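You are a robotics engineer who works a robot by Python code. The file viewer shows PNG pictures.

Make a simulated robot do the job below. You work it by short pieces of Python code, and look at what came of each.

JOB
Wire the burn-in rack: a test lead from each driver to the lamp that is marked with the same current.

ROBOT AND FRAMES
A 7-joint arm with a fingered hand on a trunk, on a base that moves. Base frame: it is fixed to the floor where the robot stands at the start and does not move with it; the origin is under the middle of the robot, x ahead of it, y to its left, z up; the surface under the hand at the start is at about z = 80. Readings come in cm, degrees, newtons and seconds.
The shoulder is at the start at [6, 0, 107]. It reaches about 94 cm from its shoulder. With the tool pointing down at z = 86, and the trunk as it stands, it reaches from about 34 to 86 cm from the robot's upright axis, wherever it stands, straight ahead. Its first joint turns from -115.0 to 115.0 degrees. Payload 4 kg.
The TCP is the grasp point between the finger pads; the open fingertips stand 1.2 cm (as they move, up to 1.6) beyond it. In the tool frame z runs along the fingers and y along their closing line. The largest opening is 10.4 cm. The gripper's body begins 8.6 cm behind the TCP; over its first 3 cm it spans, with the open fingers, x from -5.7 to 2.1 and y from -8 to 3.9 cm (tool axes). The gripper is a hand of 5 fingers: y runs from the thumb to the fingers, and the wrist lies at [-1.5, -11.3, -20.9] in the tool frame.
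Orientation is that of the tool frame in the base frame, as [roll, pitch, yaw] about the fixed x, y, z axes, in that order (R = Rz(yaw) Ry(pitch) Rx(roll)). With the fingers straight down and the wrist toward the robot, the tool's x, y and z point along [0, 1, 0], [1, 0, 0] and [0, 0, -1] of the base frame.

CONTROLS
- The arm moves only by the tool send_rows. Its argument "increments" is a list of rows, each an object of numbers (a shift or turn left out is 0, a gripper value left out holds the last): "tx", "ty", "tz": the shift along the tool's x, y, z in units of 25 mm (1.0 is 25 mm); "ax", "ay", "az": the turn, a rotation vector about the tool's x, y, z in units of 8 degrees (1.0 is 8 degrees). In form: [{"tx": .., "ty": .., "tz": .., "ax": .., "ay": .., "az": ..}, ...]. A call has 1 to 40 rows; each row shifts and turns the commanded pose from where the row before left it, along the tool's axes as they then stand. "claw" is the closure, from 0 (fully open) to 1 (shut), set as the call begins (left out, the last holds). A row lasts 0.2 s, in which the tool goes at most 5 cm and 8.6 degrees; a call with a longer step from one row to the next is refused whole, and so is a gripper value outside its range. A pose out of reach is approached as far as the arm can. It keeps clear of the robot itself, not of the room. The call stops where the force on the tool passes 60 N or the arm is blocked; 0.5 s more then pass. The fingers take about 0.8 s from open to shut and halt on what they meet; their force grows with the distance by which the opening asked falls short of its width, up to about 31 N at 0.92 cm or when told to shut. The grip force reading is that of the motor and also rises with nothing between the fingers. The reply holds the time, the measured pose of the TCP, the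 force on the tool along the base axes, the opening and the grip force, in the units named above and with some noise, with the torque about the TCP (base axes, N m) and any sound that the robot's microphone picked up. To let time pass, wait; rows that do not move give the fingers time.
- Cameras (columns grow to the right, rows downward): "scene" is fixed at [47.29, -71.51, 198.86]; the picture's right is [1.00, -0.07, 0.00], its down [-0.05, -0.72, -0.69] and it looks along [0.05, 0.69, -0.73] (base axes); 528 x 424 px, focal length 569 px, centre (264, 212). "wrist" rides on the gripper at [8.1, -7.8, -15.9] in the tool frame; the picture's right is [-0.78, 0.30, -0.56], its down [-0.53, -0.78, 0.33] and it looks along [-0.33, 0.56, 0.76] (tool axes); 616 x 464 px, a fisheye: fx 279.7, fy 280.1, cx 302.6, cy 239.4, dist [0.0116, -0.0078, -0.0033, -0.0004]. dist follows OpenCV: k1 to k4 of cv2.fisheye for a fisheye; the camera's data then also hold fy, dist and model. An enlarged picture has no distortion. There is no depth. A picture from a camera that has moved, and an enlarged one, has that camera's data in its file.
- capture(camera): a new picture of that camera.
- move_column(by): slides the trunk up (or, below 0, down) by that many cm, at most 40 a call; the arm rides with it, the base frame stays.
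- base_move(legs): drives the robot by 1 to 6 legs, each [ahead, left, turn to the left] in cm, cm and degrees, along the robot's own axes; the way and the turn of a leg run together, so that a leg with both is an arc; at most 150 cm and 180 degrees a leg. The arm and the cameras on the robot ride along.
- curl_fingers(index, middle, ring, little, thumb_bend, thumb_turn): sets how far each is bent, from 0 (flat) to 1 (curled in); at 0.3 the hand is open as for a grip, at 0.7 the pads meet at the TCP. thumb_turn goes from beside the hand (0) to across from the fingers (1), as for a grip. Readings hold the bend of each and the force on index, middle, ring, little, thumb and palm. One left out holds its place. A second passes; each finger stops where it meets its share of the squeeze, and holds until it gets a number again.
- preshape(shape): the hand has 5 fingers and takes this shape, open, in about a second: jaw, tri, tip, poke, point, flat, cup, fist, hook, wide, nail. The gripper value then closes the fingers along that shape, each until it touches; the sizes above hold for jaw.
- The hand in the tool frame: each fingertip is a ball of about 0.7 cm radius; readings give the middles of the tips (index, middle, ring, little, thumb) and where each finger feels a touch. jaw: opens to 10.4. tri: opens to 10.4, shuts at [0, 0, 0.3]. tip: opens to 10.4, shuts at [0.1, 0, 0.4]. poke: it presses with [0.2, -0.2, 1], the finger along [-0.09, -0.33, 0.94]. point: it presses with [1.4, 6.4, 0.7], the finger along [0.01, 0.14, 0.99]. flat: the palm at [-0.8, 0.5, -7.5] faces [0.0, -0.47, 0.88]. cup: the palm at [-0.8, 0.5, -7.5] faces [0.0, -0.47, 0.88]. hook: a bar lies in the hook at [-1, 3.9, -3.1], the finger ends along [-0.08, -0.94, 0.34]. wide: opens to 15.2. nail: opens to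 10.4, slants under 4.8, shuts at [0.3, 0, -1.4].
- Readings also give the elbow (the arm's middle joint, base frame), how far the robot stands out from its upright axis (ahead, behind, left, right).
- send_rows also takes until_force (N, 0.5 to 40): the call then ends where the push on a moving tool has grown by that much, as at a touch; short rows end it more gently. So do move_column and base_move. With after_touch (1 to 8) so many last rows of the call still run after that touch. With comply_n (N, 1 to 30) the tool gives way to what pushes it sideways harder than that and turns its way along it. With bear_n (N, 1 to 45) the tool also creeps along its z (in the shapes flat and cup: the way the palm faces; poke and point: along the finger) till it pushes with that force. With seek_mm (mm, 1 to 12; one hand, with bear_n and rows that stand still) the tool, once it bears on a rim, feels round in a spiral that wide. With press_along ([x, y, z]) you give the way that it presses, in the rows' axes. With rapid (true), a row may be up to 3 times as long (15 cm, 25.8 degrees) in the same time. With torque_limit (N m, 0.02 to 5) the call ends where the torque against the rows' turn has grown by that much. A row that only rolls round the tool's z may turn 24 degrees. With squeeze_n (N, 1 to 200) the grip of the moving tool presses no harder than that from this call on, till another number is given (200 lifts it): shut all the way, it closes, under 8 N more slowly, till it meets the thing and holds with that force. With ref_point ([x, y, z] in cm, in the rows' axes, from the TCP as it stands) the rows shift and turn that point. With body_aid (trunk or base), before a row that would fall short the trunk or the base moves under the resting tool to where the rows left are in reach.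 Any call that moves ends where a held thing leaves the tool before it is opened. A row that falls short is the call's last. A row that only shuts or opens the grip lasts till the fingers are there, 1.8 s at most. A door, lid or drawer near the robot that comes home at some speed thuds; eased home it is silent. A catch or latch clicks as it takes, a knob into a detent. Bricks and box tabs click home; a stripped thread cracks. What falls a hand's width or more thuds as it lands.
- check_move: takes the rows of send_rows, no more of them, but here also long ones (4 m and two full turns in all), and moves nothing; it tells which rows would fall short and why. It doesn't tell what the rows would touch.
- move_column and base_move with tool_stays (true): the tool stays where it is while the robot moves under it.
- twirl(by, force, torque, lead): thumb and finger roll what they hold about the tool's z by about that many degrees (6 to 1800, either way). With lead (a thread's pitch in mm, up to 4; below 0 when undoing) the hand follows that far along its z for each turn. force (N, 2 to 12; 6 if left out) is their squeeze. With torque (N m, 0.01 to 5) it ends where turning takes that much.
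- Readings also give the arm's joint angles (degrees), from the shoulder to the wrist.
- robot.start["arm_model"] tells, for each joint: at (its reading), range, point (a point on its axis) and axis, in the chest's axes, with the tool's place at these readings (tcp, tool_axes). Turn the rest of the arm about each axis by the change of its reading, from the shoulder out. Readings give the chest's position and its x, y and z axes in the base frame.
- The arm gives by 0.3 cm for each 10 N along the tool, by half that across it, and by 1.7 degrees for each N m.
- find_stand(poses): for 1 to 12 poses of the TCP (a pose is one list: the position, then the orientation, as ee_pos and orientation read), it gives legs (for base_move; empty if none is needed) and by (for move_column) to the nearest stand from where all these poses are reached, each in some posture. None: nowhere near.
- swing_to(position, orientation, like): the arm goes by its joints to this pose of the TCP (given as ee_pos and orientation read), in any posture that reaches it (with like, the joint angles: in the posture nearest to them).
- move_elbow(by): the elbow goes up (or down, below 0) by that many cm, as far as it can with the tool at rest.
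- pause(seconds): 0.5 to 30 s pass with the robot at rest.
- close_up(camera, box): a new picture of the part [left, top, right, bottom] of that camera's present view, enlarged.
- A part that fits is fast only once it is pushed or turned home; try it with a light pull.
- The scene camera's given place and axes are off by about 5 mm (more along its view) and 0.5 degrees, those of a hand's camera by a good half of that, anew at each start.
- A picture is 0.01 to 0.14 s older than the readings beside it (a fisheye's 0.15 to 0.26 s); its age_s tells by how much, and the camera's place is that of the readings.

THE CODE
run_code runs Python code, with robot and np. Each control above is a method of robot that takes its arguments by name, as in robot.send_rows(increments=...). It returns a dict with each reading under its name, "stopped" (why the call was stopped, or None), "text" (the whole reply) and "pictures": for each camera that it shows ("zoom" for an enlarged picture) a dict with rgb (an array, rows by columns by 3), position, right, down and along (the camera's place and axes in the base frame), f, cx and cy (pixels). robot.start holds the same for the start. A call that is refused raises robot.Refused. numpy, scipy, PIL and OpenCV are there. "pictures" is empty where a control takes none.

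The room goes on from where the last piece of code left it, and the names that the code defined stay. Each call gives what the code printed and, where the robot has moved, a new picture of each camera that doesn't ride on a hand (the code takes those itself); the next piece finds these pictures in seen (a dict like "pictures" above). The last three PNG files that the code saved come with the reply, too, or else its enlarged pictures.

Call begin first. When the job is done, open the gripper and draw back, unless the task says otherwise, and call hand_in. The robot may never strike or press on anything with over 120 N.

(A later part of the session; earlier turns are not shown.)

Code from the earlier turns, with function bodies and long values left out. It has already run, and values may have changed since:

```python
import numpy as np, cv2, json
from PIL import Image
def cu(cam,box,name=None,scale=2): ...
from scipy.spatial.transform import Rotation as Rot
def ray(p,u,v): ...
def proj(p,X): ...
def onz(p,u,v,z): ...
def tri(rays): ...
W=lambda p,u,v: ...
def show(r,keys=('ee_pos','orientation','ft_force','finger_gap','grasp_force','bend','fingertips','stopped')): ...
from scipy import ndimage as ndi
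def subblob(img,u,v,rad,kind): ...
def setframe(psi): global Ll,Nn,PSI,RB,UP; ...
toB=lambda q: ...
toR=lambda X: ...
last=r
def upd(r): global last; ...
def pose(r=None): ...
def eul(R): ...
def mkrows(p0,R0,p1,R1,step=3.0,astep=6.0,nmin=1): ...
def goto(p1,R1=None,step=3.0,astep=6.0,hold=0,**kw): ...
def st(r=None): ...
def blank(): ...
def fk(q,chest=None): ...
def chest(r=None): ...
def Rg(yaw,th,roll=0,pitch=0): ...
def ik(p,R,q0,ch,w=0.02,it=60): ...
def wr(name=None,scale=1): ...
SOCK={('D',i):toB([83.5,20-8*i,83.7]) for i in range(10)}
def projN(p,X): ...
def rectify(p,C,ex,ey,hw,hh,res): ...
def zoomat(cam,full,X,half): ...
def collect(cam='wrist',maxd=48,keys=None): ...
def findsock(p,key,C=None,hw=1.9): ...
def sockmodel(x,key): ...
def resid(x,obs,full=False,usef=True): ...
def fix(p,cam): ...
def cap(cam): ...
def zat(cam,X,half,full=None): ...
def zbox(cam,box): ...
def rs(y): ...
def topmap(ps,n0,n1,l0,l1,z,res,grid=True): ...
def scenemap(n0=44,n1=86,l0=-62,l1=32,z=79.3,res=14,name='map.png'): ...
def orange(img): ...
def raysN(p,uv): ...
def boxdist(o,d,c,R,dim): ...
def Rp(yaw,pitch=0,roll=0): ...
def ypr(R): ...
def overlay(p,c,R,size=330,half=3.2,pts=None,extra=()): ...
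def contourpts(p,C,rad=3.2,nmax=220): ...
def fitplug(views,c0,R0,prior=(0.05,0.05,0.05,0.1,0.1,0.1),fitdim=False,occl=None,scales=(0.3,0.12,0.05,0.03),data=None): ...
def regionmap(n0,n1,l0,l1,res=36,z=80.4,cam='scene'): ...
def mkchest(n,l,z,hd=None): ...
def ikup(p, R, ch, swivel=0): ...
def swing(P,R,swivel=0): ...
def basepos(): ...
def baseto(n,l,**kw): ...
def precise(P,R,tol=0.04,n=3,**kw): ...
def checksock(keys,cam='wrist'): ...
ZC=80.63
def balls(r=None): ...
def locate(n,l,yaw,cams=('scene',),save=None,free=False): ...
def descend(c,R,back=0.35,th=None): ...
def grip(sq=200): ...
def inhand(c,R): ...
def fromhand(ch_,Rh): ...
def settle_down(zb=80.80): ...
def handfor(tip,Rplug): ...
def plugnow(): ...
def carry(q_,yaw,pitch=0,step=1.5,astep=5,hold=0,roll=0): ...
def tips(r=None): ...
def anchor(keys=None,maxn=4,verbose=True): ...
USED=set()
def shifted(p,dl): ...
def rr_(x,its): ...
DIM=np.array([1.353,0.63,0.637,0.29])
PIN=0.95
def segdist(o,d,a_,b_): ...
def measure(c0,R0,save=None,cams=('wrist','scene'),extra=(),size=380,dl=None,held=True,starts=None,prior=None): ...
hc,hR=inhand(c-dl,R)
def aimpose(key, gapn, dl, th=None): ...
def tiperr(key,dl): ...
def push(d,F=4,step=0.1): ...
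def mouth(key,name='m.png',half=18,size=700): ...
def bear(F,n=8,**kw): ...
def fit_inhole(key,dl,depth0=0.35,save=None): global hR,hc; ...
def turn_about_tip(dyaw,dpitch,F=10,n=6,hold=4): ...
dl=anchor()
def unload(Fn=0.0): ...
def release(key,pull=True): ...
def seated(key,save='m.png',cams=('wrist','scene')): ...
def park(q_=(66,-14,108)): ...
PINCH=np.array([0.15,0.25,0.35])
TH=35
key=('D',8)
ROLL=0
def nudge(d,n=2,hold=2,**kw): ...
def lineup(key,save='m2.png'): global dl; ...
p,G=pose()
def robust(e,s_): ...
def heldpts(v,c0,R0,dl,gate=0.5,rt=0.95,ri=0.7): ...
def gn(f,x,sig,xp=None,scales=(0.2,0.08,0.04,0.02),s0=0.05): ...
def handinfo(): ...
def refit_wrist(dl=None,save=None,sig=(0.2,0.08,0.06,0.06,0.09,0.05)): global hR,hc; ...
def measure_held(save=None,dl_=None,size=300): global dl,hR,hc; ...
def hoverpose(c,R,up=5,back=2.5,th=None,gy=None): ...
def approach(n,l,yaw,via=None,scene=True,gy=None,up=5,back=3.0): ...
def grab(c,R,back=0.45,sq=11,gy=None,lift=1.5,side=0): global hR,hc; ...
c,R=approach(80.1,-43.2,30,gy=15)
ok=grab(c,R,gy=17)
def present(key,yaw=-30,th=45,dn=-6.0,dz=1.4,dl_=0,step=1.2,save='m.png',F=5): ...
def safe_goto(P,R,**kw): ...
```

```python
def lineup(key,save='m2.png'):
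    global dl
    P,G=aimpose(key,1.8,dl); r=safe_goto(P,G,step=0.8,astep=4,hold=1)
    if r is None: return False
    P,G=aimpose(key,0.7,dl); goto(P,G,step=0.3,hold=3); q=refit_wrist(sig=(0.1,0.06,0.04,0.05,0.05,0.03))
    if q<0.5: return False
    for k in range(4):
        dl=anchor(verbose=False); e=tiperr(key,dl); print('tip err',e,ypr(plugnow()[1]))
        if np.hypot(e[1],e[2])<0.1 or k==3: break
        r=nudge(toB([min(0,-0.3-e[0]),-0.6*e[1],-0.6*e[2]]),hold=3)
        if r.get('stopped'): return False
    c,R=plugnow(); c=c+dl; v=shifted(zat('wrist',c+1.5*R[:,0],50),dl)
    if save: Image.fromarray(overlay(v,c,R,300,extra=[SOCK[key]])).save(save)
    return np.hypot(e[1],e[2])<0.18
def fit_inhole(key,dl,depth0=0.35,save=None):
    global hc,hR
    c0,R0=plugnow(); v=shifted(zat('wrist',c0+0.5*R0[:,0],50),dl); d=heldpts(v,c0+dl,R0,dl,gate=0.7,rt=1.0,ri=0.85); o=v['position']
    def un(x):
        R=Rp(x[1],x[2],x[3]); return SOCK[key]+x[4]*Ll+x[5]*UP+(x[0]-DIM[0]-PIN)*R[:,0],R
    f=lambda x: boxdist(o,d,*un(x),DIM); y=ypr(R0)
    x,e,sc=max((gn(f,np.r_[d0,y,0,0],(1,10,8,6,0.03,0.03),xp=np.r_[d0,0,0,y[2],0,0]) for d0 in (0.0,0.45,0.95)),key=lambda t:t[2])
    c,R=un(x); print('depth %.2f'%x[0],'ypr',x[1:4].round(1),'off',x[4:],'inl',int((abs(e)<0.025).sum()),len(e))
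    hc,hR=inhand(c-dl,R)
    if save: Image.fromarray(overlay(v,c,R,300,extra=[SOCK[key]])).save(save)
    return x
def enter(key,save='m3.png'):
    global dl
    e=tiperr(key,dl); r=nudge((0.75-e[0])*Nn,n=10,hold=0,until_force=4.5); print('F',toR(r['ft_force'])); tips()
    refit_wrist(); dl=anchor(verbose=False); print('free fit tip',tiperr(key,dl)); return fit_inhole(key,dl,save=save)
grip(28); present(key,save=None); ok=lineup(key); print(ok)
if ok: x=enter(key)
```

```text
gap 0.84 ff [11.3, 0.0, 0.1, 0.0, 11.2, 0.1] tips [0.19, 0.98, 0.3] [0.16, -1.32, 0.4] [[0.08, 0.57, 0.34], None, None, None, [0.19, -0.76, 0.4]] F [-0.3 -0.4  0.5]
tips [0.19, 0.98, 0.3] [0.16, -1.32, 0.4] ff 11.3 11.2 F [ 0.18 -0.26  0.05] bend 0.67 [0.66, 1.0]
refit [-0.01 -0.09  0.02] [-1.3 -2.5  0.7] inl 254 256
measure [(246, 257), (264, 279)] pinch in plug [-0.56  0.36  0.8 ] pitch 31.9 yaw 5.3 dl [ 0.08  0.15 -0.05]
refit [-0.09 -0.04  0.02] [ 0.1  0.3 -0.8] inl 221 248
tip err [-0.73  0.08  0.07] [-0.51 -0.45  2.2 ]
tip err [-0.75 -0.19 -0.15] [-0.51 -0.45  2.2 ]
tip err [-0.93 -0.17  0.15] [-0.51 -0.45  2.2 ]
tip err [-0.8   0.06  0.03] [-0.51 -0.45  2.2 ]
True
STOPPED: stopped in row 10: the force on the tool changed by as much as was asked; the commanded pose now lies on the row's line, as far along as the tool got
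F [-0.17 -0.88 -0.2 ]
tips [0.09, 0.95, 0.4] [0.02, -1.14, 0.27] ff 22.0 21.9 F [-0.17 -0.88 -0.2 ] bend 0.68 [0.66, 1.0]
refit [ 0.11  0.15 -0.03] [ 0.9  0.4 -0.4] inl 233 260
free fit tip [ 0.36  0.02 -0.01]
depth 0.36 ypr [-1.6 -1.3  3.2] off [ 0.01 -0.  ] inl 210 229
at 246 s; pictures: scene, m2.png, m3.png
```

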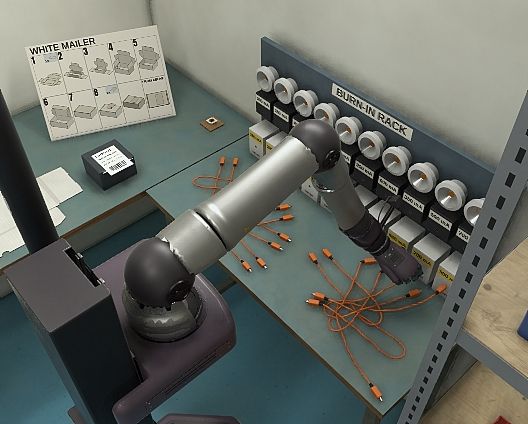

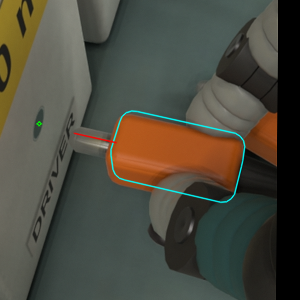

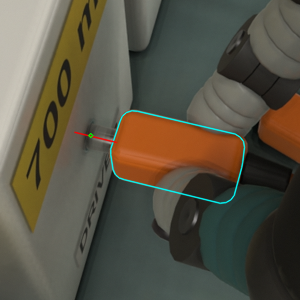

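```python
def home(key,F=17,save='m3.png'):
    global dl
    for k in range(3):
        p,G=pose(); r=upd(robot.send_rows(increments=[{}]*10,bear_n=F,press_along=[float(x) for x in G.T@Nn])); snap='snap' in r['text']
        print('moved',toR(pose()[0]-p),'F',toR(r['ft_force']),'ff',r['finger forces'][0],r['finger forces'][4])
        dl=anchor(verbose=False); x=fit_inhole(key,dl,save=save)
        if snap or x[0]>0.9: return True
        if r.get('stopped') or x[0]<0.2 or k==2: return False
        if max(abs(x[1]),abs(x[2]))>2: 
            turn_about_tip(-x[1],-x[2],F=12,hold=1)
            if 'snap' in last['text']: F=F
    return False
def release(key):
    F=toR(last.get('mean force',last['ft_force'])); nudge(toB([min(0,F[0]+2)*0.035,0,0]),hold=2); print('eased F',toR(last['mean force']))
    upd(robot.send_rows(increments=[{}]*4,claw=0.76))
    p,G=pose(); goto(p-0.8*Nn+2.5*UP,G,step=0.8,until_force=5); goto(p-4*Nn+6*UP,G,step=1.5,hold=2)
    USED.add(key)
def seat(key,save='m.png'):
    dl=anchor(verbose=False); c0=SOCK[key]-DIM[0]*Nn; v=shifted(zat('wrist',c0,50),dl); d=raysN(v,contourpts(v,c0,nmax=300)); o=v['position']
    def un(x):
        R=Rp(x[1],x[2],x[3]); return SOCK[key]+x[4]*Ll+x[5]*UP+(x[0]-DIM[0]-PIN)*R[:,0],R
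    x,e,sc=gn(lambda x: boxdist(o,d,*un(x),DIM),np.array([0.95,0,0,0,0,0.]),(1,4,4,25,0.04,0.04),xp=np.array([0.95,0,0,0,0,0.]))
    print('SEAT',key,'depth %.2f'%x[0],x[1:4].round(1),int((abs(e)<0.03).sum()),len(e))
    if save: Image.fromarray(overlay(v,*un(x),260,extra=[SOCK[key]])).save(save)
    return x[0]
if home(key,save=None): release(key); seat(key)
```

```text
>> heard: snap
moved [ 0.95  0.23 -0.18] F [-14.64   0.1    1.8 ] ff 27.3 27.0
depth 0.96 ypr [-0.1 -1.2  2.6] off [0.01 0.  ] inl 215 221
eased F [-11.19  -1.18   0.37]
SEAT ('D', 8) depth 0.95 [-0.8 -1.2  1.9] 263 300
at 255 s; pictures: scene, m.png
```

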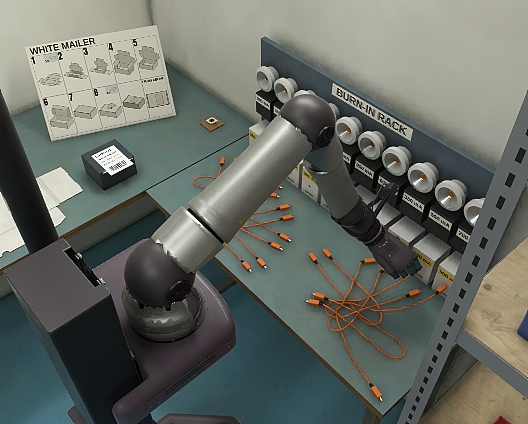

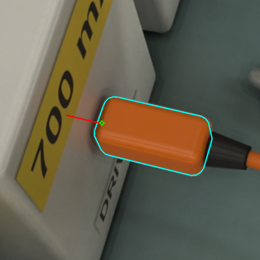

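```python
def release(key):
    for k in range(3):
        F=toR(last['ft_force'])
        if F[0]>-3.5: break
        nudge(toB([(F[0]+1.5)*0.035,0,0]),hold=2)
    print('eased F',toR(last['ft_force']))
    upd(robot.send_rows(increments=[{}]*4,claw=0.76))
    p,G=pose(); goto(p-0.8*Nn+2.5*UP,G,step=0.8,until_force=5); goto(p-4*Nn+6*UP,G,step=1.5,hold=2)
    USED.add(key)
park()
Image.fromarray(regionmap(45,85,-63,-17,res=18,z=80.6)).save('m.png')
```

```text
nlz [ 66.06 -14.03 108.29] F [-0.03  0.27  0.52] gap 2.83 q [-25.4, 41.9, 18.1, 100.4, 110.3, -69.4, 8.0] base [28.88, -17.78, 38.2] chestz 124.96
at 259 s; pictures: scene, m.png
```

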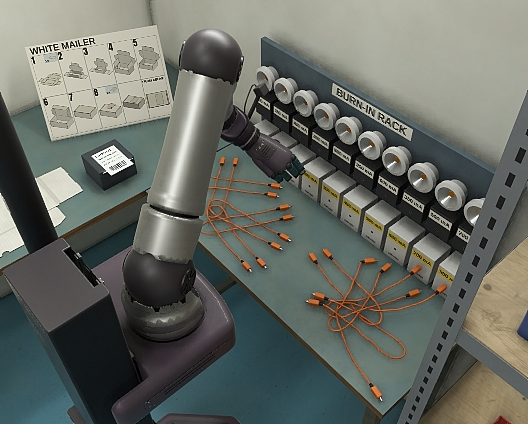

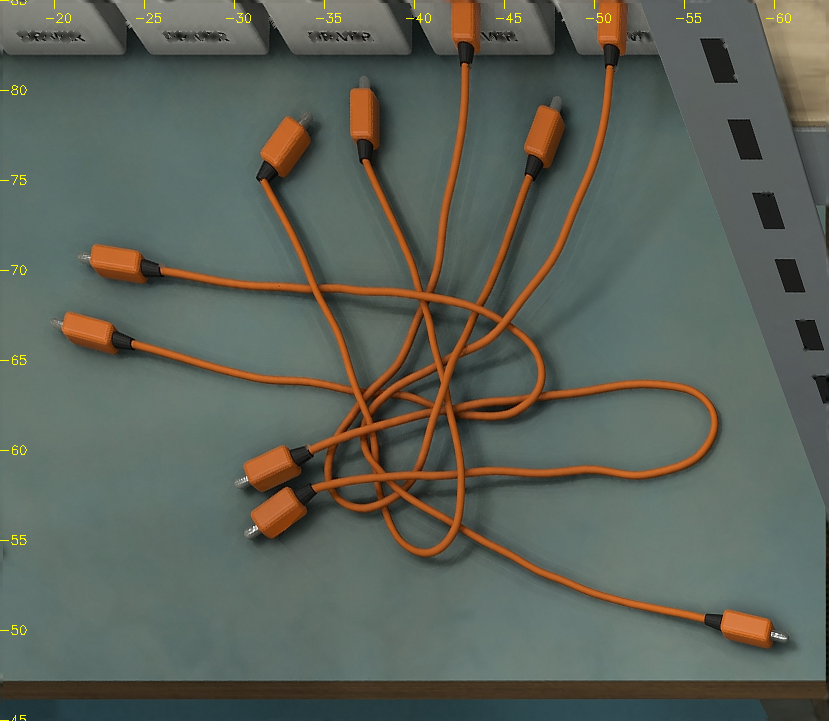

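```python
key=('L',9)
c,R=approach(77.3,-47.3,-22,gy=-14,up=7,back=3); ok=grab(c,R,gy=-15,sq=22); print(ok)
```

```text
plug [ 77.41 -47.25  80.63] [-20.46   0.    -0.01] [(192, 220)]
nlz [ 74.59 -46.12  87.82] F [ 0.04  0.04 -0.31] gap 2.83 q [0.6, 70.3, -0.8, 87.5, 87.8, -43.3, 19.6] base [28.88, -17.78, 38.2] chestz 124.81
plug [ 77.63 -47.12  80.63] [-20.25  -0.    -0.01] [(182, 220)]
STOPPED: stopped in row 4: the force on the tool changed by as much as was asked; the commanded pose now lies on the row's line, as far along as the tool got
balls [array([ 76.92, -47.93,  81.15]), array([ 77.33, -45.58,  81.2 ])] ff [4.8, 0.0, 0.1, 0.0, 4.8, 0.0]
gap 1.65 ff [6.5, 0.0, 0.1, 0.0, 6.4, 0.1] tips [0.14, 1.17, 0.34] [0.03, -1.15, 0.04] [[0.08, 0.72, 0.35], None, None, None, [0.07, -0.53, 0.06]] F [-0.14  0.48  0.3 ]
tips [0.14, 1.17, 0.34] [0.03, -1.15, 0.04] ff 6.5 6.4 F [-0.06  0.43 -0.18] bend 0.67 [0.64, 1.0]
refit [-0.08 -0.11 -0.02] [-1.8  0.2  1.2] inl 214 245
pinch in plug [-0.51  0.35  0.57] pitch 35.1 yaw 1.2
True
at 275 s; pictures: scene, m.png, m2.png
```

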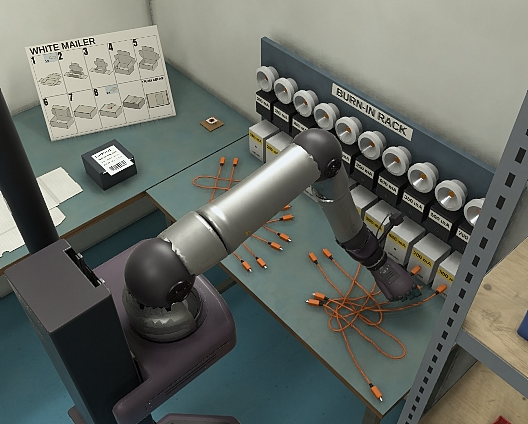

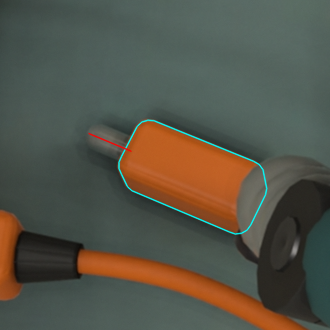

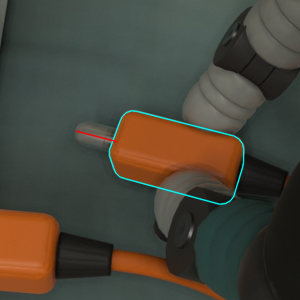

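```python
def regrip(sq=22,claw=0.8):
    global hc,hR
    c,R=plugnow(); nudge([0,0,ZC+0.05-c[2]],n=4,until_force=3); c,R=plugnow(); c[2]=ZC; R=Rp(ypr(R)[0])
    upd(robot.send_rows(increments=[{}]*4,claw=claw)); print('open',last['finger_gap'],last['finger forces'])
    for k in range(4):
        if max(last['finger forces'])>1.2: break
        nudge([0,0,-0.25],n=3,hold=1,until_force=3)
    print('balls',[toR(b) for b in balls()],'ff',last['finger forces'])
    grip(sq); hc,hR=inhand(c,R); nudge([0,0,1.5],n=3); tips()
    q=refit_wrist(save='m2.png',sig=(0.4,0.3,0.05,0.05,0.05,0.25)); print(handinfo()); return q>0.5
print(regrip())
```

```text
open 1.88 [0.0, 0.0, 0.0, 0.1, 0.4, 0.0]
STOPPED: stopped in row 4: the force on the tool changed by as much as was asked; the commanded pose now lies on the row's line, as far along as the tool got
STOPPED: stopped in row 4: the force on the tool changed by as much as was asked; the commanded pose now lies on the row's line, as far along as the tool got
balls [array([ 76.89, -47.92,  81.15]), array([ 77.35, -45.56,  81.02])] ff [3.9, 0.1, 0.0, 0.0, 3.9, 0.0]
gap 1.5 ff [7.1, 0.1, 0.1, 0.1, 7.1, 0.0] tips [0.1, 1.0, 0.33] [0.01, -1.29, 0.28] [[0.0, 0.59, 0.29], None, None, None, [-0.01, -0.67, 0.21]] F [-0.48 -0.14  0.8 ]
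tips [0.1, 1.0, 0.33] [-0.14, -1.34, 0.23] ff 7.2 7.2 F [-0.29  0.32  0.09] bend 0.68 [0.64, 1.0]
refit [ 0.    0.48 -0.02] [-3.3  0.2  0.6] inl 254 294
pinch in plug [-0.65  0.07  0.45] pitch 35.1 yaw 1.8
True
at 284 s; pictures: scene, m2.png
```

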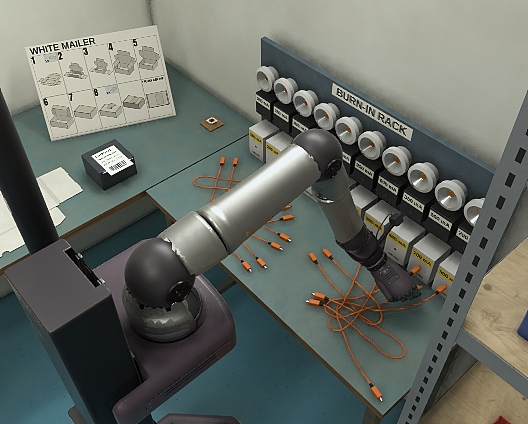

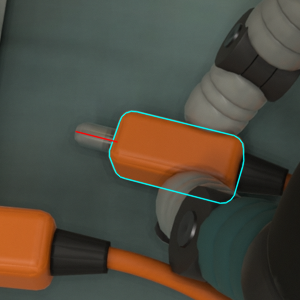

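```python
r=safe_goto(toB([75,-47.5,91]),Rg(-15,35),step=1.0,hold=3,until_force=3); st(); tips()
ok=present(key,dl_=4,dz=0.8,dn=-6.5); st(); print(ok)
```

```text
nlz [ 74.9  -47.63  90.93] F [-0.36  0.21 -0.46] gap 1.46 q [3.2, 66.0, 0.4, 89.0, 88.8, -43.9, 15.9] base [28.88, -17.78, 38.2] chestz 124.81
tips [0.1, 1.0, 0.33] [-0.14, -1.34, 0.23] ff 7.0 7.0 F [-0.36  0.21 -0.46] bend 0.69 [0.64, 1.0]
tips [0.1, 1.0, 0.33] [-0.14, -1.34, 0.23] ff 7.6 7.7 F [-0.29  0.03 -0.33] bend 0.68 [0.66, 1.0]
refit [0.13 0.01 0.03] [  1.8 -12.9  -0.5] inl 288 325
measure [(245, 327), (285, 307)] pinch in plug [-0.77  0.15  0.69] pitch 20.6 yaw 2.7 dl [-0.02  0.13 -0.03]
nlz [ 78.93 -48.14  96.87] F [-0.29  0.03 -0.33] gap 1.29 q [1.5, 66.1, 3.0, 77.5, 101.6, -57.8, 15.0] base [28.88, -17.78, 38.2] chestz 124.81
True
at 292 s; pictures: scene, m.png
```

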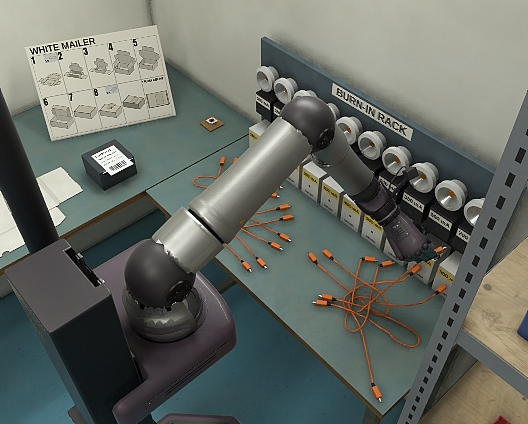

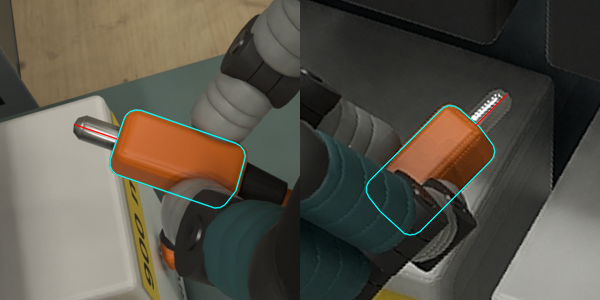

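```python
grip(35)
def pitch_in_hand(): return np.degrees(np.arctan2(hR[2,0],hR[0,0]))
ok=present(key,yaw=-45,th=pitch_in_hand(),dl_=4,dz=0.5,dn=-8.5); st(); print(ok)
```

```text
gap 1.09 ff [11.2, 0.1, 0.0, 0.1, 11.3, 0.0] tips [0.07, 0.99, 0.41] [0.0, -1.16, 0.13] [[0.13, 0.62, 0.26], None, None, None, [0.01, -0.76, 0.22]] F [ 0.19  0.74 -1.4 ]
tips [0.07, 0.99, 0.41] [0.0, -1.16, 0.13] ff 11.6 11.6 F [-0.29  0.05 -0.19] bend 0.68 [0.66, 1.0]
refit [-0.14 -0.16  0.08] [ 1.  -0.5 -0.3] inl 230 251
measure [(110, 243), (205, 257)] pinch in plug [-0.63  0.24  0.66] pitch 20.3 yaw 4.7 dl [0. 0. 0.]
nlz [ 77.18 -48.12  96.73] F [-0.29  0.05 -0.19] gap 1.07 q [10.5, 70.4, 15.2, 57.7, 124.7, -78.1, -15.8] base [28.88, -17.78, 38.2] chestz 124.81
True
at 296 s; pictures: scene, m.png
```

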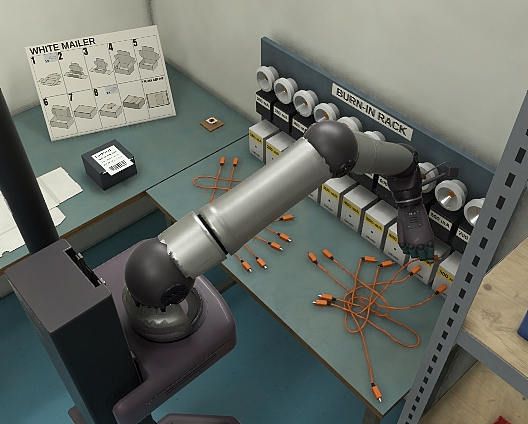

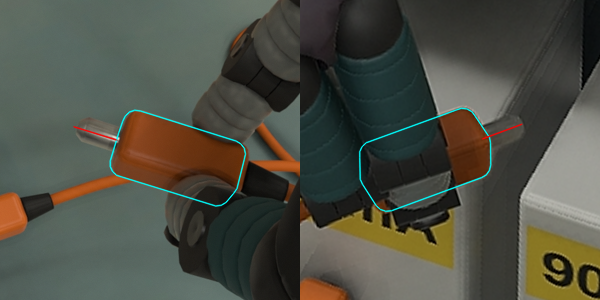

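```python
HP=np.array([[8.4,-8.4,-16.7,2.8],[4.5,-8,-16.3,1.0],[-1.5,-11.3,-20.9,5.5],[-1.5,-7.5,-16,4.5],[-1.7,0,-9.5,4.0],[0.5,-4.3,-7,2.0],[0.3,-3.4,-2.5,1.1],[1.3,2.8,-8,1.1],[0.9,3.4,-3.3,1.0],[0.4,2.6,-1.1,0.9],[-1.1,3.2,-2.3,1.0],[-2.8,3.2,-2.7,1.0],[-4.5,3,-4,1.0]])
HN=['cam','stalk','wrist','flange','palm','thbase','thIP','iMCP','iPIP','iDIP','mPIP','rPIP','lPIP']
BOX={'driver':([82.5,-56,70],[120,23.4,89.3]),'lamp':([85.5,-56,70],[120,23.4,110.2]),'board':([89.8,-58,70],[120,26,124]),'shelf':([50,-120,0],[120,-63,250])}
def clearance(P,G):
    X=(P+HP[:,:3]@G.T)@RB; out=[]
    for nm,(lo,hi) in BOX.items():
        d=np.linalg.norm(np.maximum(0,np.maximum(lo-X,X-np.array(hi))),axis=1)-HP[:,3]; j=d.argmin(); out.append((round(float(d[j]),1),nm,HN[j]))
    return min(out)
def safe_goto(P,R,minc=0.5,**kw):
    p0,R0=pose(); P=np.array(P,float); rv=Rot.from_matrix(R0.T@R).as_rotvec()
    cl=min(clearance(p0+(P-p0)*t,R0@Rot.from_rotvec(rv*t).as_matrix()) for t in np.linspace(0.1,1,10))
    if cl[0]<min(minc,clearance(p0,R0)[0]-0.1): print('TOO CLOSE',cl); return None
    c=robot.check_move(increments=mkrows(p0,R0,P,R,3,6)[:40])
    if 'every row is in reach' not in c['text']:
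        print('NOT REACHABLE',c['text'][:400]); return None
    return goto(P,R,**kw)
print('now',clearance(*pose()))
measure_held(dl_=toB([-0.02,0.13,-0.03]))
print('at full depth',clearance(*aimpose(key,-1.2,dl)))
ok=lineup(key); print(ok)
```

```text
now (2.4, 'lamp', 'cam')
measure [(224, 240), (63, 276)] pinch in plug [-0.57  0.24  0.67] pitch 21.2 yaw 3.6 dl [-0.02  0.13 -0.03]
at full depth (0.9, 'board', 'cam')
refit [ 0.02  0.06 -0.01] [ 1.2 -2.8 -3.4] inl 236 298
tip err [-0.76  0.01  0.1 ] [-3.24  2.42  1.87]
tip err [-0.81  0.1   0.22] [-3.24  2.42  1.87]
tip err [-0.86 -0.1   0.03] [-3.24  2.42  1.87]
tip err [-0.79  0.02  0.1 ] [-3.24  2.42  1.87]
True
at 305 s; pictures: scene, m2.png
```

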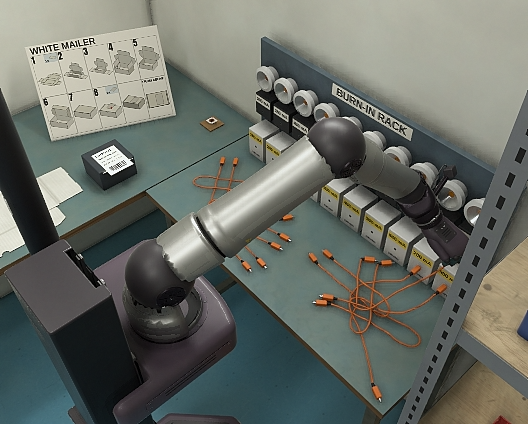

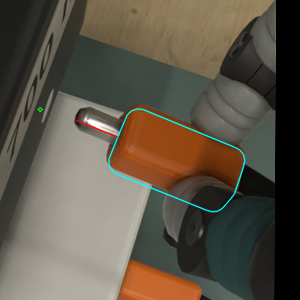

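```python
for k in range(3):
    refit_wrist(sig=(0.1,0.06,0.04,0.05,0.15,0.03),save='m.png'); print(handinfo()); tips(); upd(robot.pause(seconds=1.5))
dl=anchor()
```

```text
refit [-0.01 -0.1   0.03] [ 0.3 -8.4  1.1] inl 227 271
pinch in plug [-0.57  0.4   0.67] pitch 10.0 yaw 0.9
tips [0.17, 0.94, 0.34] [-0.17, -1.33, 0.17] ff 12.5 12.9 F [-0.12  0.24 -0.16] bend 0.69 [0.65, 1.0]
refit [ 0.06 -0.01  0.01] [ 0.5 -5.6 -1.4] inl 219 260
pinch in plug [-0.58  0.33  0.6 ] pitch 4.5 yaw -0.7
tips [0.05, 1.01, 0.34] [0.0, -1.26, 0.34] ff 11.9 12.1 F [-0.2   0.19 -0.28] bend 0.68 [0.65, 1.0]
refit [-0.03  0.02 -0.01] [-0.6  0.6  1.4] inl 228 271
pinch in plug [-0.58  0.33  0.65] pitch 5.1 yaw 0.7
tips [0.05, 1.01, 0.34] [-0.06, -1.29, 0.24] ff 11.7 12.1 F [-0.28  0.14 -0.17] bend 0.68 [0.66, 1.0]
anchor [0. 0. 0.] [] []
at 315 s; pictures: scene, m.png
```

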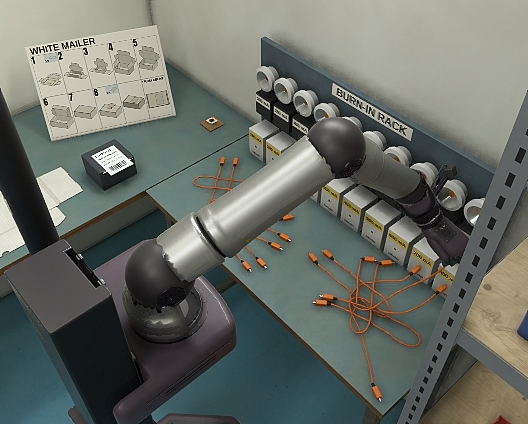

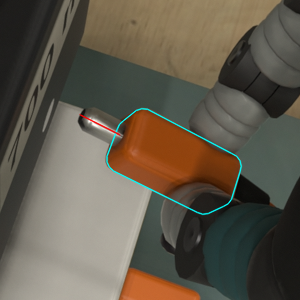

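```python
nudge(toB([-2,0,0]),n=2,hold=0)
r=safe_goto(toB([79,-51,98]),Rg(-15,60),step=1,astep=4,hold=2,until_force=3); st()
if r and not r.get('stopped'): r=safe_goto(toB([81,-52,103]),Rg(-20,78),step=0.8,astep=4,hold=4,until_force=3); st()
tips(); refit_wrist(sig=(0.1,0.06,0.04,0.05,0.4,0.05)); print(measure_held('m.png'))
Image.fromarray(zbox('scene',[290,200,470,410])['rgb']).save('m2.png')
```

```text
nlz [ 78.84 -50.98  98.24] F [-0.28 -0.58 -0.63] gap 1.14 q [4.1, 64.9, -1.7, 91.9, 63.9, -52.8, 48.8] base [28.88, -17.78, 38.2] chestz 124.81
nlz [ 81.02 -51.74 102.83] F [ 0.24 -0.12 -0.36] gap 1.15 q [1.8, 68.3, -3.0, 87.1, 62.1, -65.2, 62.6] base [28.88, -17.78, 38.2] chestz 124.81
tips [0.05, 1.01, 0.34] [-0.11, -1.32, 0.17] ff 12.7 12.8 F [ 0.24 -0.12 -0.36] bend 0.68 [0.65, 1.0]
refit [ 0.11 -0.13  0.04] [ 1.1 -2.1  2.3] inl 237 324
measure [(217, 300), (232, 311)] pinch in plug [-0.64  0.55  0.7 ] pitch 0.9 yaw 4.9 dl [-0.15  0.24 -0.19]
[(217, 300), (232, 311)]
at 325 s; pictures: scene, m.png, m2.png
```

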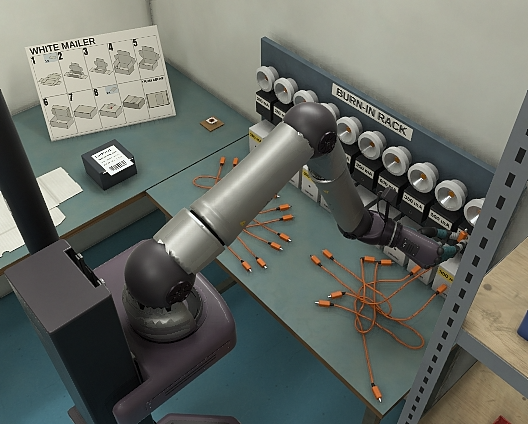

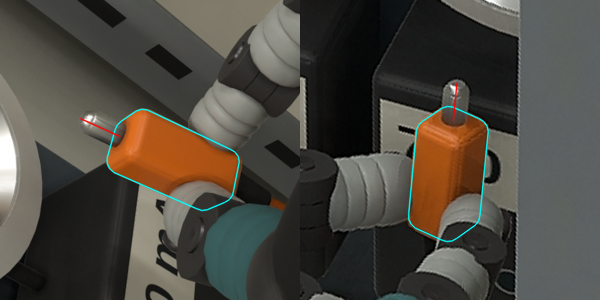

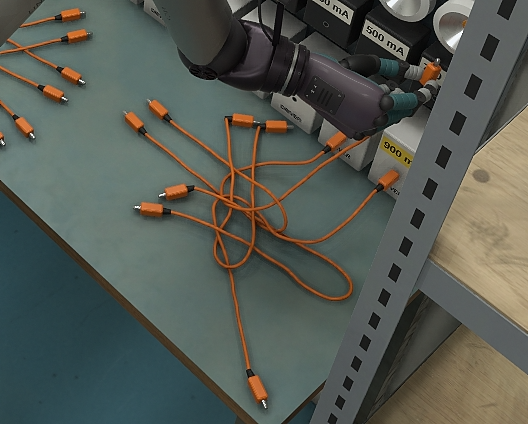

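```python
r=safe_goto(toB([78,-56,92]),Rg(-25,50),step=1.2,astep=4,until_force=3)
r=safe_goto(toB([77.5,-56.5,84]),Rg(-25,38),step=1.0,astep=4,until_force=3,hold=1); st()
r=safe_goto(toB([77.5,-56.5,81.3]),Rg(-25,38),step=0.2,until_force=4.5); st(); print(last['finger forces'],[toR(b) for b in balls()])
p,G=pose(); hR=G.T@Rp(-22); hc=PINCH+hR@np.array([0.6,0,-0.55]); refit_wrist(sig=(0.3,0.2,0.1,0.05,0.3,0.1)); measure_held('m.png')
```

```text
nlz [ 77.81 -56.46  84.31] F [ 0.32 -0.24  0.5 ] gap 1.14 q [14.3, 81.4, 5.9, 68.4, 88.2, -49.1, 12.1] base [28.88, -17.78, 38.2] chestz 124.81
STOPPED: stopped in row 16: the force on the tool changed by as much as was asked; the commanded pose now lies on the row's line, as far along as the tool got
nlz [ 77.42 -56.65  81.7 ] F [0.81 0.89 2.1 ] gap 0.98 q [13.6, 85.4, 4.4, 65.3, 88.2, -47.9, 13.5] base [28.88, -17.78, 38.2] chestz 125.03
[22.1, 0.0, 0.0, 0.0, 22.7, 0.0] [array([ 77.36, -57.65,  81.56]), array([ 77.95, -55.61,  81.43])]
refit [0.   0.24 0.02] [ -0.1 -28.    2.6] inl 235 290
measure [(228, 287)] pinch in plug [-0.59  0.13  0.57] pitch 8.8 yaw 6.3 dl [0. 0. 0.]
at 338 s; pictures: scene, m.png
```

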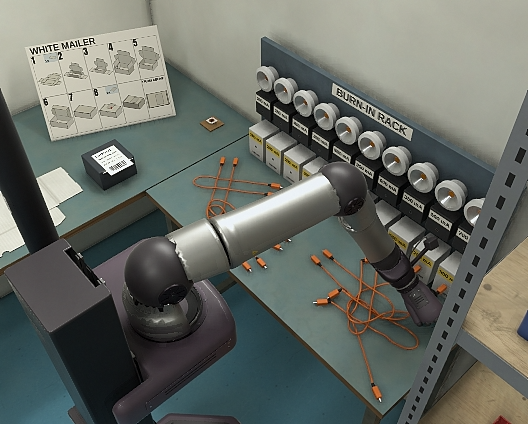

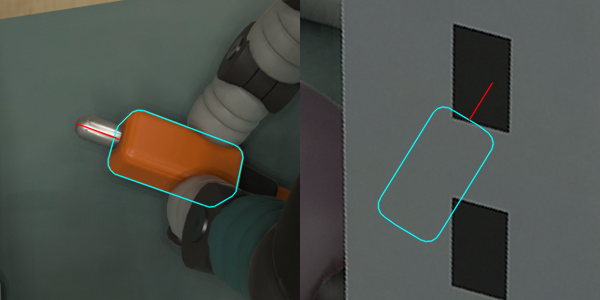

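```python
upd(robot.send_rows(increments=[{}]*4,claw=0.75)); nudge(toB([-1.5,0.7,4.5]),n=3,hold=3)
c,R=locate(78.3,-56.7,-20,cams=('wrist',),save='m.png')
TH=38
ok=grab(c,R,back=0.62,sq=35); print(ok)
```

```text
plug [ 78.87 -57.64  80.63] [-35.03  -0.    -0.  ] [(185, 220)]
balls [array([ 77.48, -58.81,  81.22]), array([ 79.69, -55.57,  81.24])] ff [0.0, 0.0, 0.0, 0.0, 1.5, 0.1]
gap 0.33 ff [29.0, 0.1, 0.0, 0.0, 29.0, 0.1] tips [0.09, 1.0, 0.53] [-0.06, -1.14, 0.17] [[0.07, 0.59, 0.36], None, None, None, [-0.09, -0.62, 0.28]] F [0.79 1.03 0.1 ]
tips [0.09, 1.0, 0.53] [-0.02, -1.11, 0.12] ff 29.0 29.0 F [ 0.23 -0.29 -0.29] bend 0.66 [0.66, 1.0]
refit [ 0.04  0.03 -0.01] [-1.1  1.4  8.2] inl 225 251
pinch in plug [-0.73  0.22  0.52] pitch 39.2 yaw 8.3
True
at 349 s; pictures: scene, m.png, m2.png
```

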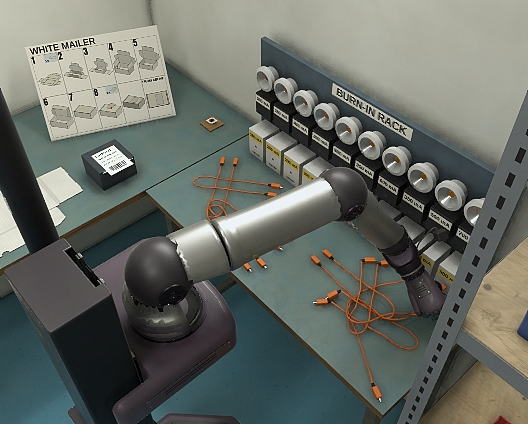

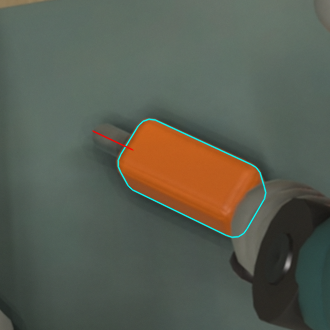

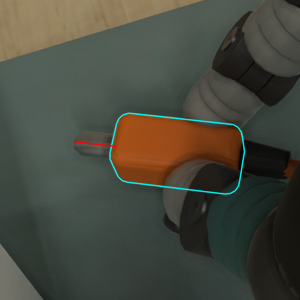

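```python
grip(30)
r=safe_goto(toB([76,-55.5,87]),Rg(-30,50),step=1,astep=4,until_force=3)
r=safe_goto(toB([77,-50,93]),Rg(-30,60),step=1,astep=4,until_force=3)
ok=present(key,yaw=-30,th=48,dl_=3,dz=0.6,dn=-7); st(); print(ok)
```

```text
gap 0.33 ff [28.9, 0.0, 0.0, 0.0, 28.9, 0.0] tips [0.09, 1.0, 0.53] [-0.02, -1.11, 0.12] [[0.09, 0.68, 0.34], None, None, None, [0.01, -0.71, 0.28]] F [ 0.44 -0.58 -0.2 ]
STOPPED: stopped in row 6: the held thing left the tool; the commanded pose is now the measured one
  >> stopped in row 6: the held thing left the tool; the commanded pose is now the measured one
tips [0.35, -0.81, -0.12] [1.46, 1.03, -0.34] ff 0.0 0.1 F [-0.25  0.29 -0.02] bend 0.74 [0.75, 0.95]
refit [-0.01  0.31 -0.06] [ 5.5 -0.3 -0.2] inl 21 40
measure [(37, 38)] pinch in plug [-0.57 -0.25  1.57] pitch 43.5 yaw 13.4 dl [0.12 0.08 0.05]
nlz [ 78.45 -49.34  96.53] F [-0.25  0.29 -0.02] gap 0.01 q [4.9, 66.7, 6.3, 79.9, 93.5, -59.3, 21.9] base [28.88, -17.78, 38.2] chestz 124.84
False
at 359 s; pictures: scene, m.png
```

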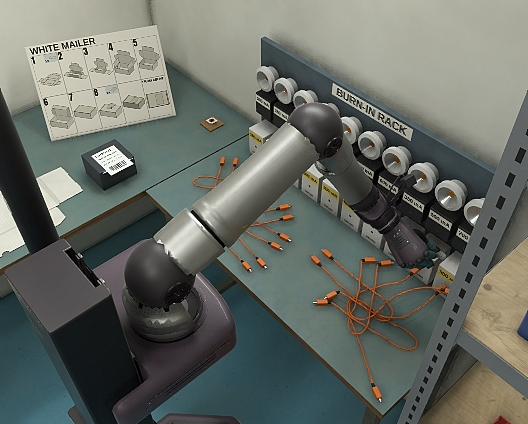

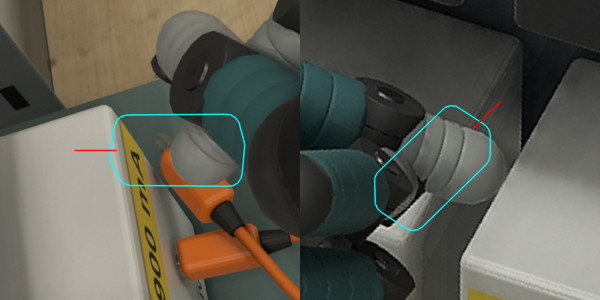

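```python
upd(robot.send_rows(increments=[{}]*4,claw=0.75,squeeze_n=25))
safe_goto(toB([72,-50,97]),Rg(0,35),hold=3)
v=zat('wrist',toB([78,-48,82]),130); Image.fromarray(v['rgb']).save('m2.png')
park()
Image.fromarray(regionmap(45,87,-63,-17,res=18,z=80.6)).save('m.png')
```

```text
nlz [ 65.93 -13.79 108.1 ] F [-0.25  0.15  0.21] gap 2.39 q [-22.8, 42.5, 21.5, 99.9, 109.4, -71.2, 7.7] base [28.88, -17.78, 38.2] chestz 124.81
at 367 s; pictures: scene, m2.png, m.png
```

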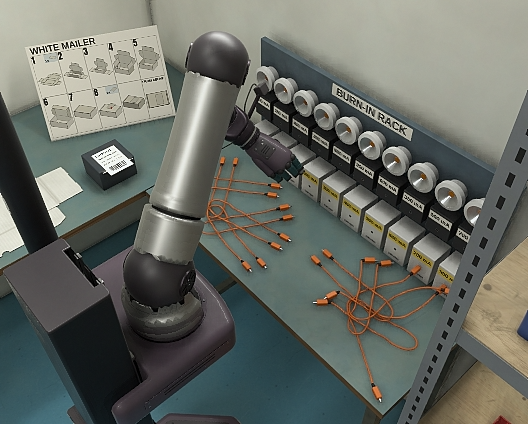

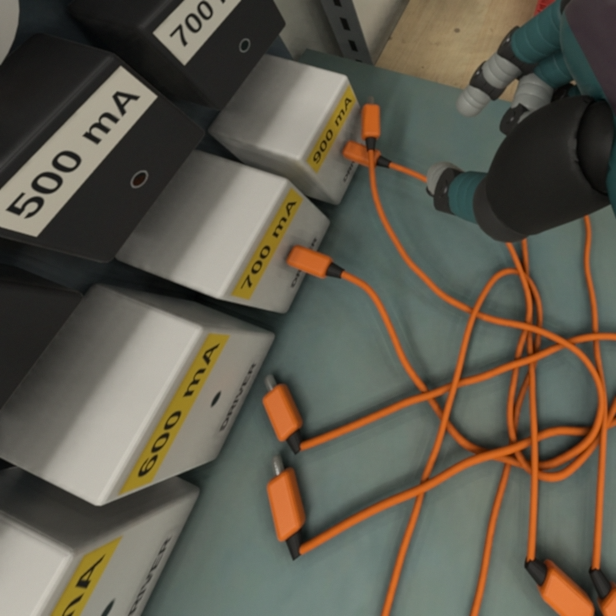

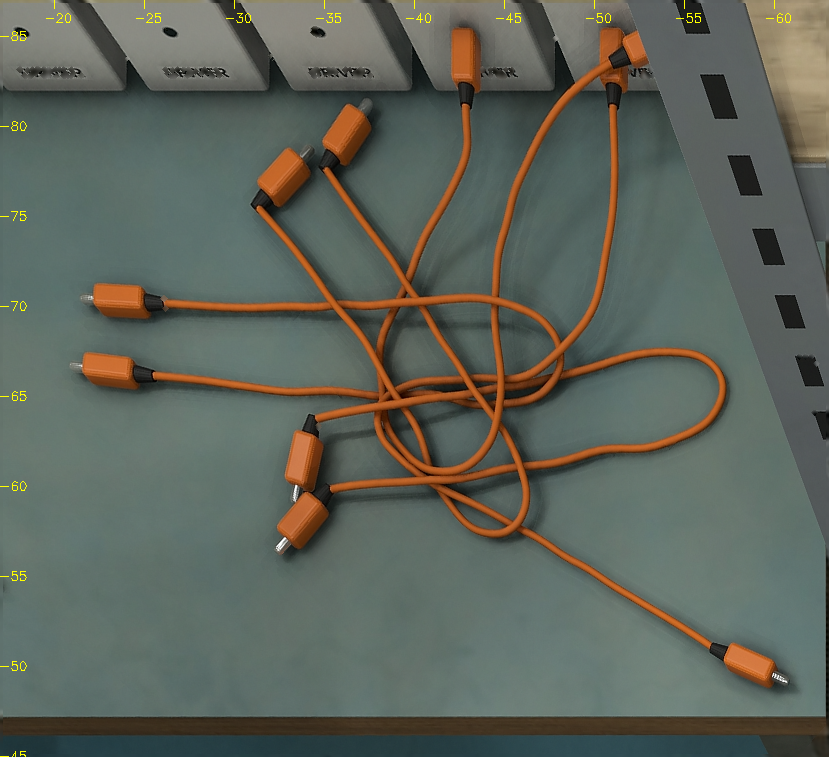

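```python
vs=[]
for q_,yaw,th in (((73,-56,92),0,35),((73,-46,92),20,45)):
    safe_goto(toB([70,q_[1],100]),Rg(yaw,th)); safe_goto(toB(q_),Rg(yaw,th),hold=4); dl=anchor(); vs.append(shifted(zat('wrist',toB([79.5,-51,84]),90),dl))
Image.fromarray(np.hstack([v['rgb'] for v in vs])).save('m.png')
```

```text
anchor [-0.01  0.1  -0.03] ['L9'] [0.]
anchor [-0.13 -0.05 -0.01] ['L8', 'L7', 'L9', 'D7'] [0.01 0.01 0.02 0.01]
at 375 s; pictures: scene, m.png
```

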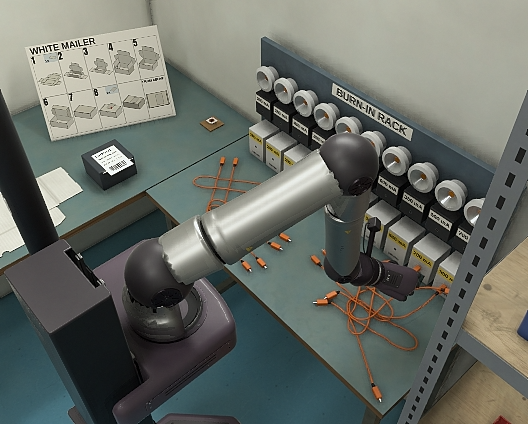

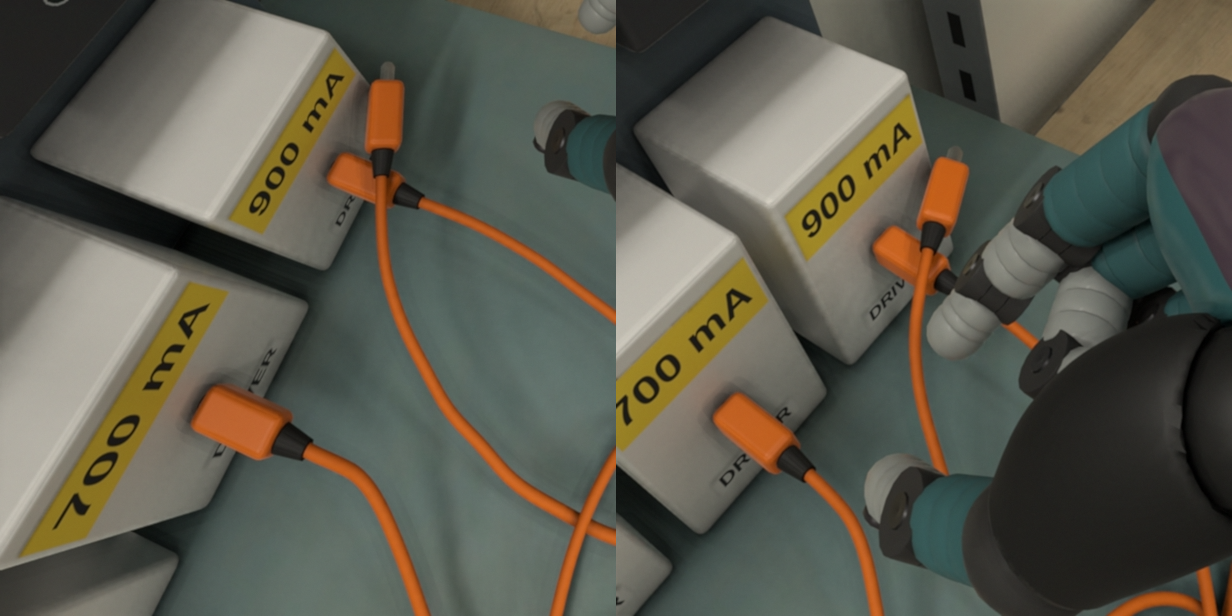

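```python
B_,e1=tri([ray(vs[0],383,175),ray(vs[1],929-616,250)]); T_,e2=tri([ray(vs[0],388,64),ray(vs[1],955-616,148)]); print(toR(B_),e1,toR(T_),e2,np.linalg.norm(T_-B_))
u=toR(T_-B_); u/=np.linalg.norm(u); yaw=np.degrees(np.arctan2(u[1],u[0])); pit=np.degrees(np.arcsin(u[2])); print(yaw,pit)
best=[]
for ro in (-30,0,30):
    c,R,dim,inl,data=fitplug(vs,B_+toB(u)*2.35,Rp(yaw,pit,ro),scales=(0.1,0.05,0.03)); best.append((sum(i[0] for i in inl),c,R)); print(toR(c),ypr(R),inl)
_,c,R=max(best,key=lambda t:t[0])
Image.fromarray(np.hstack([overlay(v,c,R,300) for v in vs])).save('m.png')
y_=ypr(R)
for ro in (0,15,30,45,60):
  for dy in (0,20):
    G=Rp(y_[0]+dy,y_[1],ro)@(Rp(0).T@Rg(0,38)); P=c-0.5*R[:,0]-G@PINCH; print(ro,dy,clearance(P,G),'thumb',toR(P+G@np.array([0,-1.8,0.3])),'index',toR(P+G@np.array([0,1.8,0.3])))
```

```text
[ 80.14 -52.29  85.  ] [0.0315786665105867, 0.0315786665105961] [ 82.08 -56.38  85.29] [0.041107252111662884, 0.041107252111667845] 4.536770449027673
-64.5416500064479 3.702470742648659
[ 81.1  -54.39  85.3 ] [-61.19  -8.9  -67.98] [(195, 220), (191, 220)]
[ 81.28 -54.49  84.87] [-69.78  14.68  10.43] [(192, 220), (118, 220)]
[ 81.06 -54.39  85.41] [-59.08 -14.32  22.46] [(196, 220), (193, 220)]
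0 0 (-5.5, 'lamp', 'wrist') thumb [ 82.49 -52.78  85.52] index [ 79.4  -54.63  85.52]
0 20 (-2.8, 'lamp', 'cam') thumb [ 81.98 -52.28  85.52] index [ 79.71 -55.08  85.52]
15 0 (-2.0, 'lamp', 'wrist') thumb [ 82.51 -52.93  86.03] index [ 79.41 -54.51  85.13]
15 20 (-1.2, 'lamp', 'cam') thumb [ 82.05 -52.41  86.03] index [ 79.68 -54.96  85.13]
30 0 (-0.6, 'driver', 'thIP') thumb [ 82.41 -53.13  86.52] index [ 79.51 -54.35  84.77]
30 20 (-0.1, 'driver', 'thIP') thumb [ 82.03 -52.63  86.52] index [ 79.71 -54.77  84.77]
45 0 (0.3, 'driver', 'thIP') thumb [ 82.19 -53.38  86.93] index [ 79.69 -54.15  84.47]
45 20 (0.3, 'shelf', 'cam') thumb [ 81.91 -52.95  86.93] index [ 79.82 -54.53  84.47]
60 0 (-0.0, 'shelf', 'cam') thumb [ 81.88 -53.67  87.26] index [ 79.94 -53.93  84.24]
60 20 (-2.8, 'shelf', 'cam') thumb [ 81.71 -53.32  87.26] index [ 79.98 -54.23  84.24]
at 375 s; pictures: m.png
```

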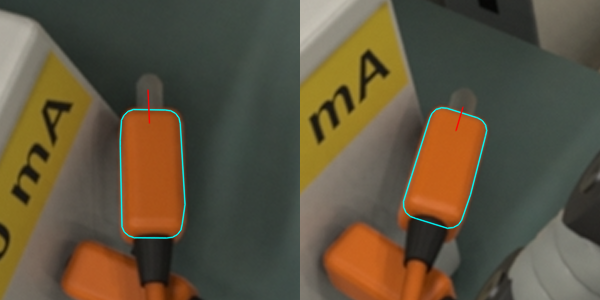

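```python
def cord3d(va,vb,uv,zr=(80,90)):
    o,d=ray(va,*uv); zs=np.linspace(*zr,200); X=o+((zs-o[2])/d[2])[:,None]*d
    g=cv2.GaussianBlur(vb['rgb'][...,0].astype(np.float32)-0.5*vb['rgb'][...,1]-0.5*vb['rgb'][...,2],(0,0),2); q=projN(vb,X)
    val=ndi.map_coordinates(g,[q[:,1],q[:,0]],order=1); pk=[j for j in range(1,199) if val[j]>30 and val[j]>=val[j-1] and val[j]>val[j+1]]
    return [toR(X[j]) for j in pk]
for uv in ((382,240),(390,285),(402,325),(420,365),(440,398),(480,450)): print(uv,cord3d(vs[0],vs[1],uv))
vs_=zat('scene',toB([78,-48,84]),44); print([cord3d(vs[0],vs_,uv) for uv in ((402,325),(440,398))]); blank()
```

```text
(382, 240) [array([ 79.62, -50.36,  83.32]), array([ 79.01, -50.25,  84.97]), array([ 78.48, -50.15,  86.43]), array([ 78.05, -50.07,  87.59]), array([ 77.68, -50.  ,  88.59])]
(390, 285) [array([ 78.69, -49.07,  82.96]), array([ 76.49, -48.95,  89.65])]
(402, 325) [array([ 77.46, -48.05,  83.57])]
(420, 365) [array([ 76.31, -47.17,  83.47])]
(440, 398) [array([ 75.14, -46.56,  83.92])]
(480, 450) []
[[array([ 77.46, -48.05,  83.57])], []]
at 375 s; pictures: b.png
```

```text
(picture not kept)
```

```python
G=Rg(-30,48); X=toB([77.5,-48.05,83.5]); P=X-G@PINCH; print(clearance(P,G))
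upd(robot.send_rows(increments=[{}]*3,claw=0.8))
safe_goto(P+toB([-2,1,7]),G); safe_goto(P+[0,0,2.5],G,step=1,hold=1); safe_goto(P,G,step=0.5,until_force=3,hold=2); st()
v=zat('wrist',X,80); im=v['rgb'].copy(); Image.fromarray(im).resize((400,400)).save('m.png')
grip(14)
v=zat('wrist',X,80); Image.fromarray(np.hstack([im,v['rgb']])).resize((900,450)).save('m.png')
```

```text
(3.8, 'driver', 'thIP')
nlz [ 77.25 -47.81  83.68] F [0.43 0.06 0.07] gap 2.17 q [9.1, 86.2, 16.1, 69.1, 79.6, -66.4, 29.9] base [28.88, -17.78, 38.2] chestz 124.93
gap 0.01 ff [0.0, 0.0, 0.0, 0.0, 0.0, 0.0] tips [0.14, 0.41, 0.49] [0.14, -0.74, 0.43] None F [-0.52  0.14 -0.3 ]
at 384 s; pictures: scene, m.png
```

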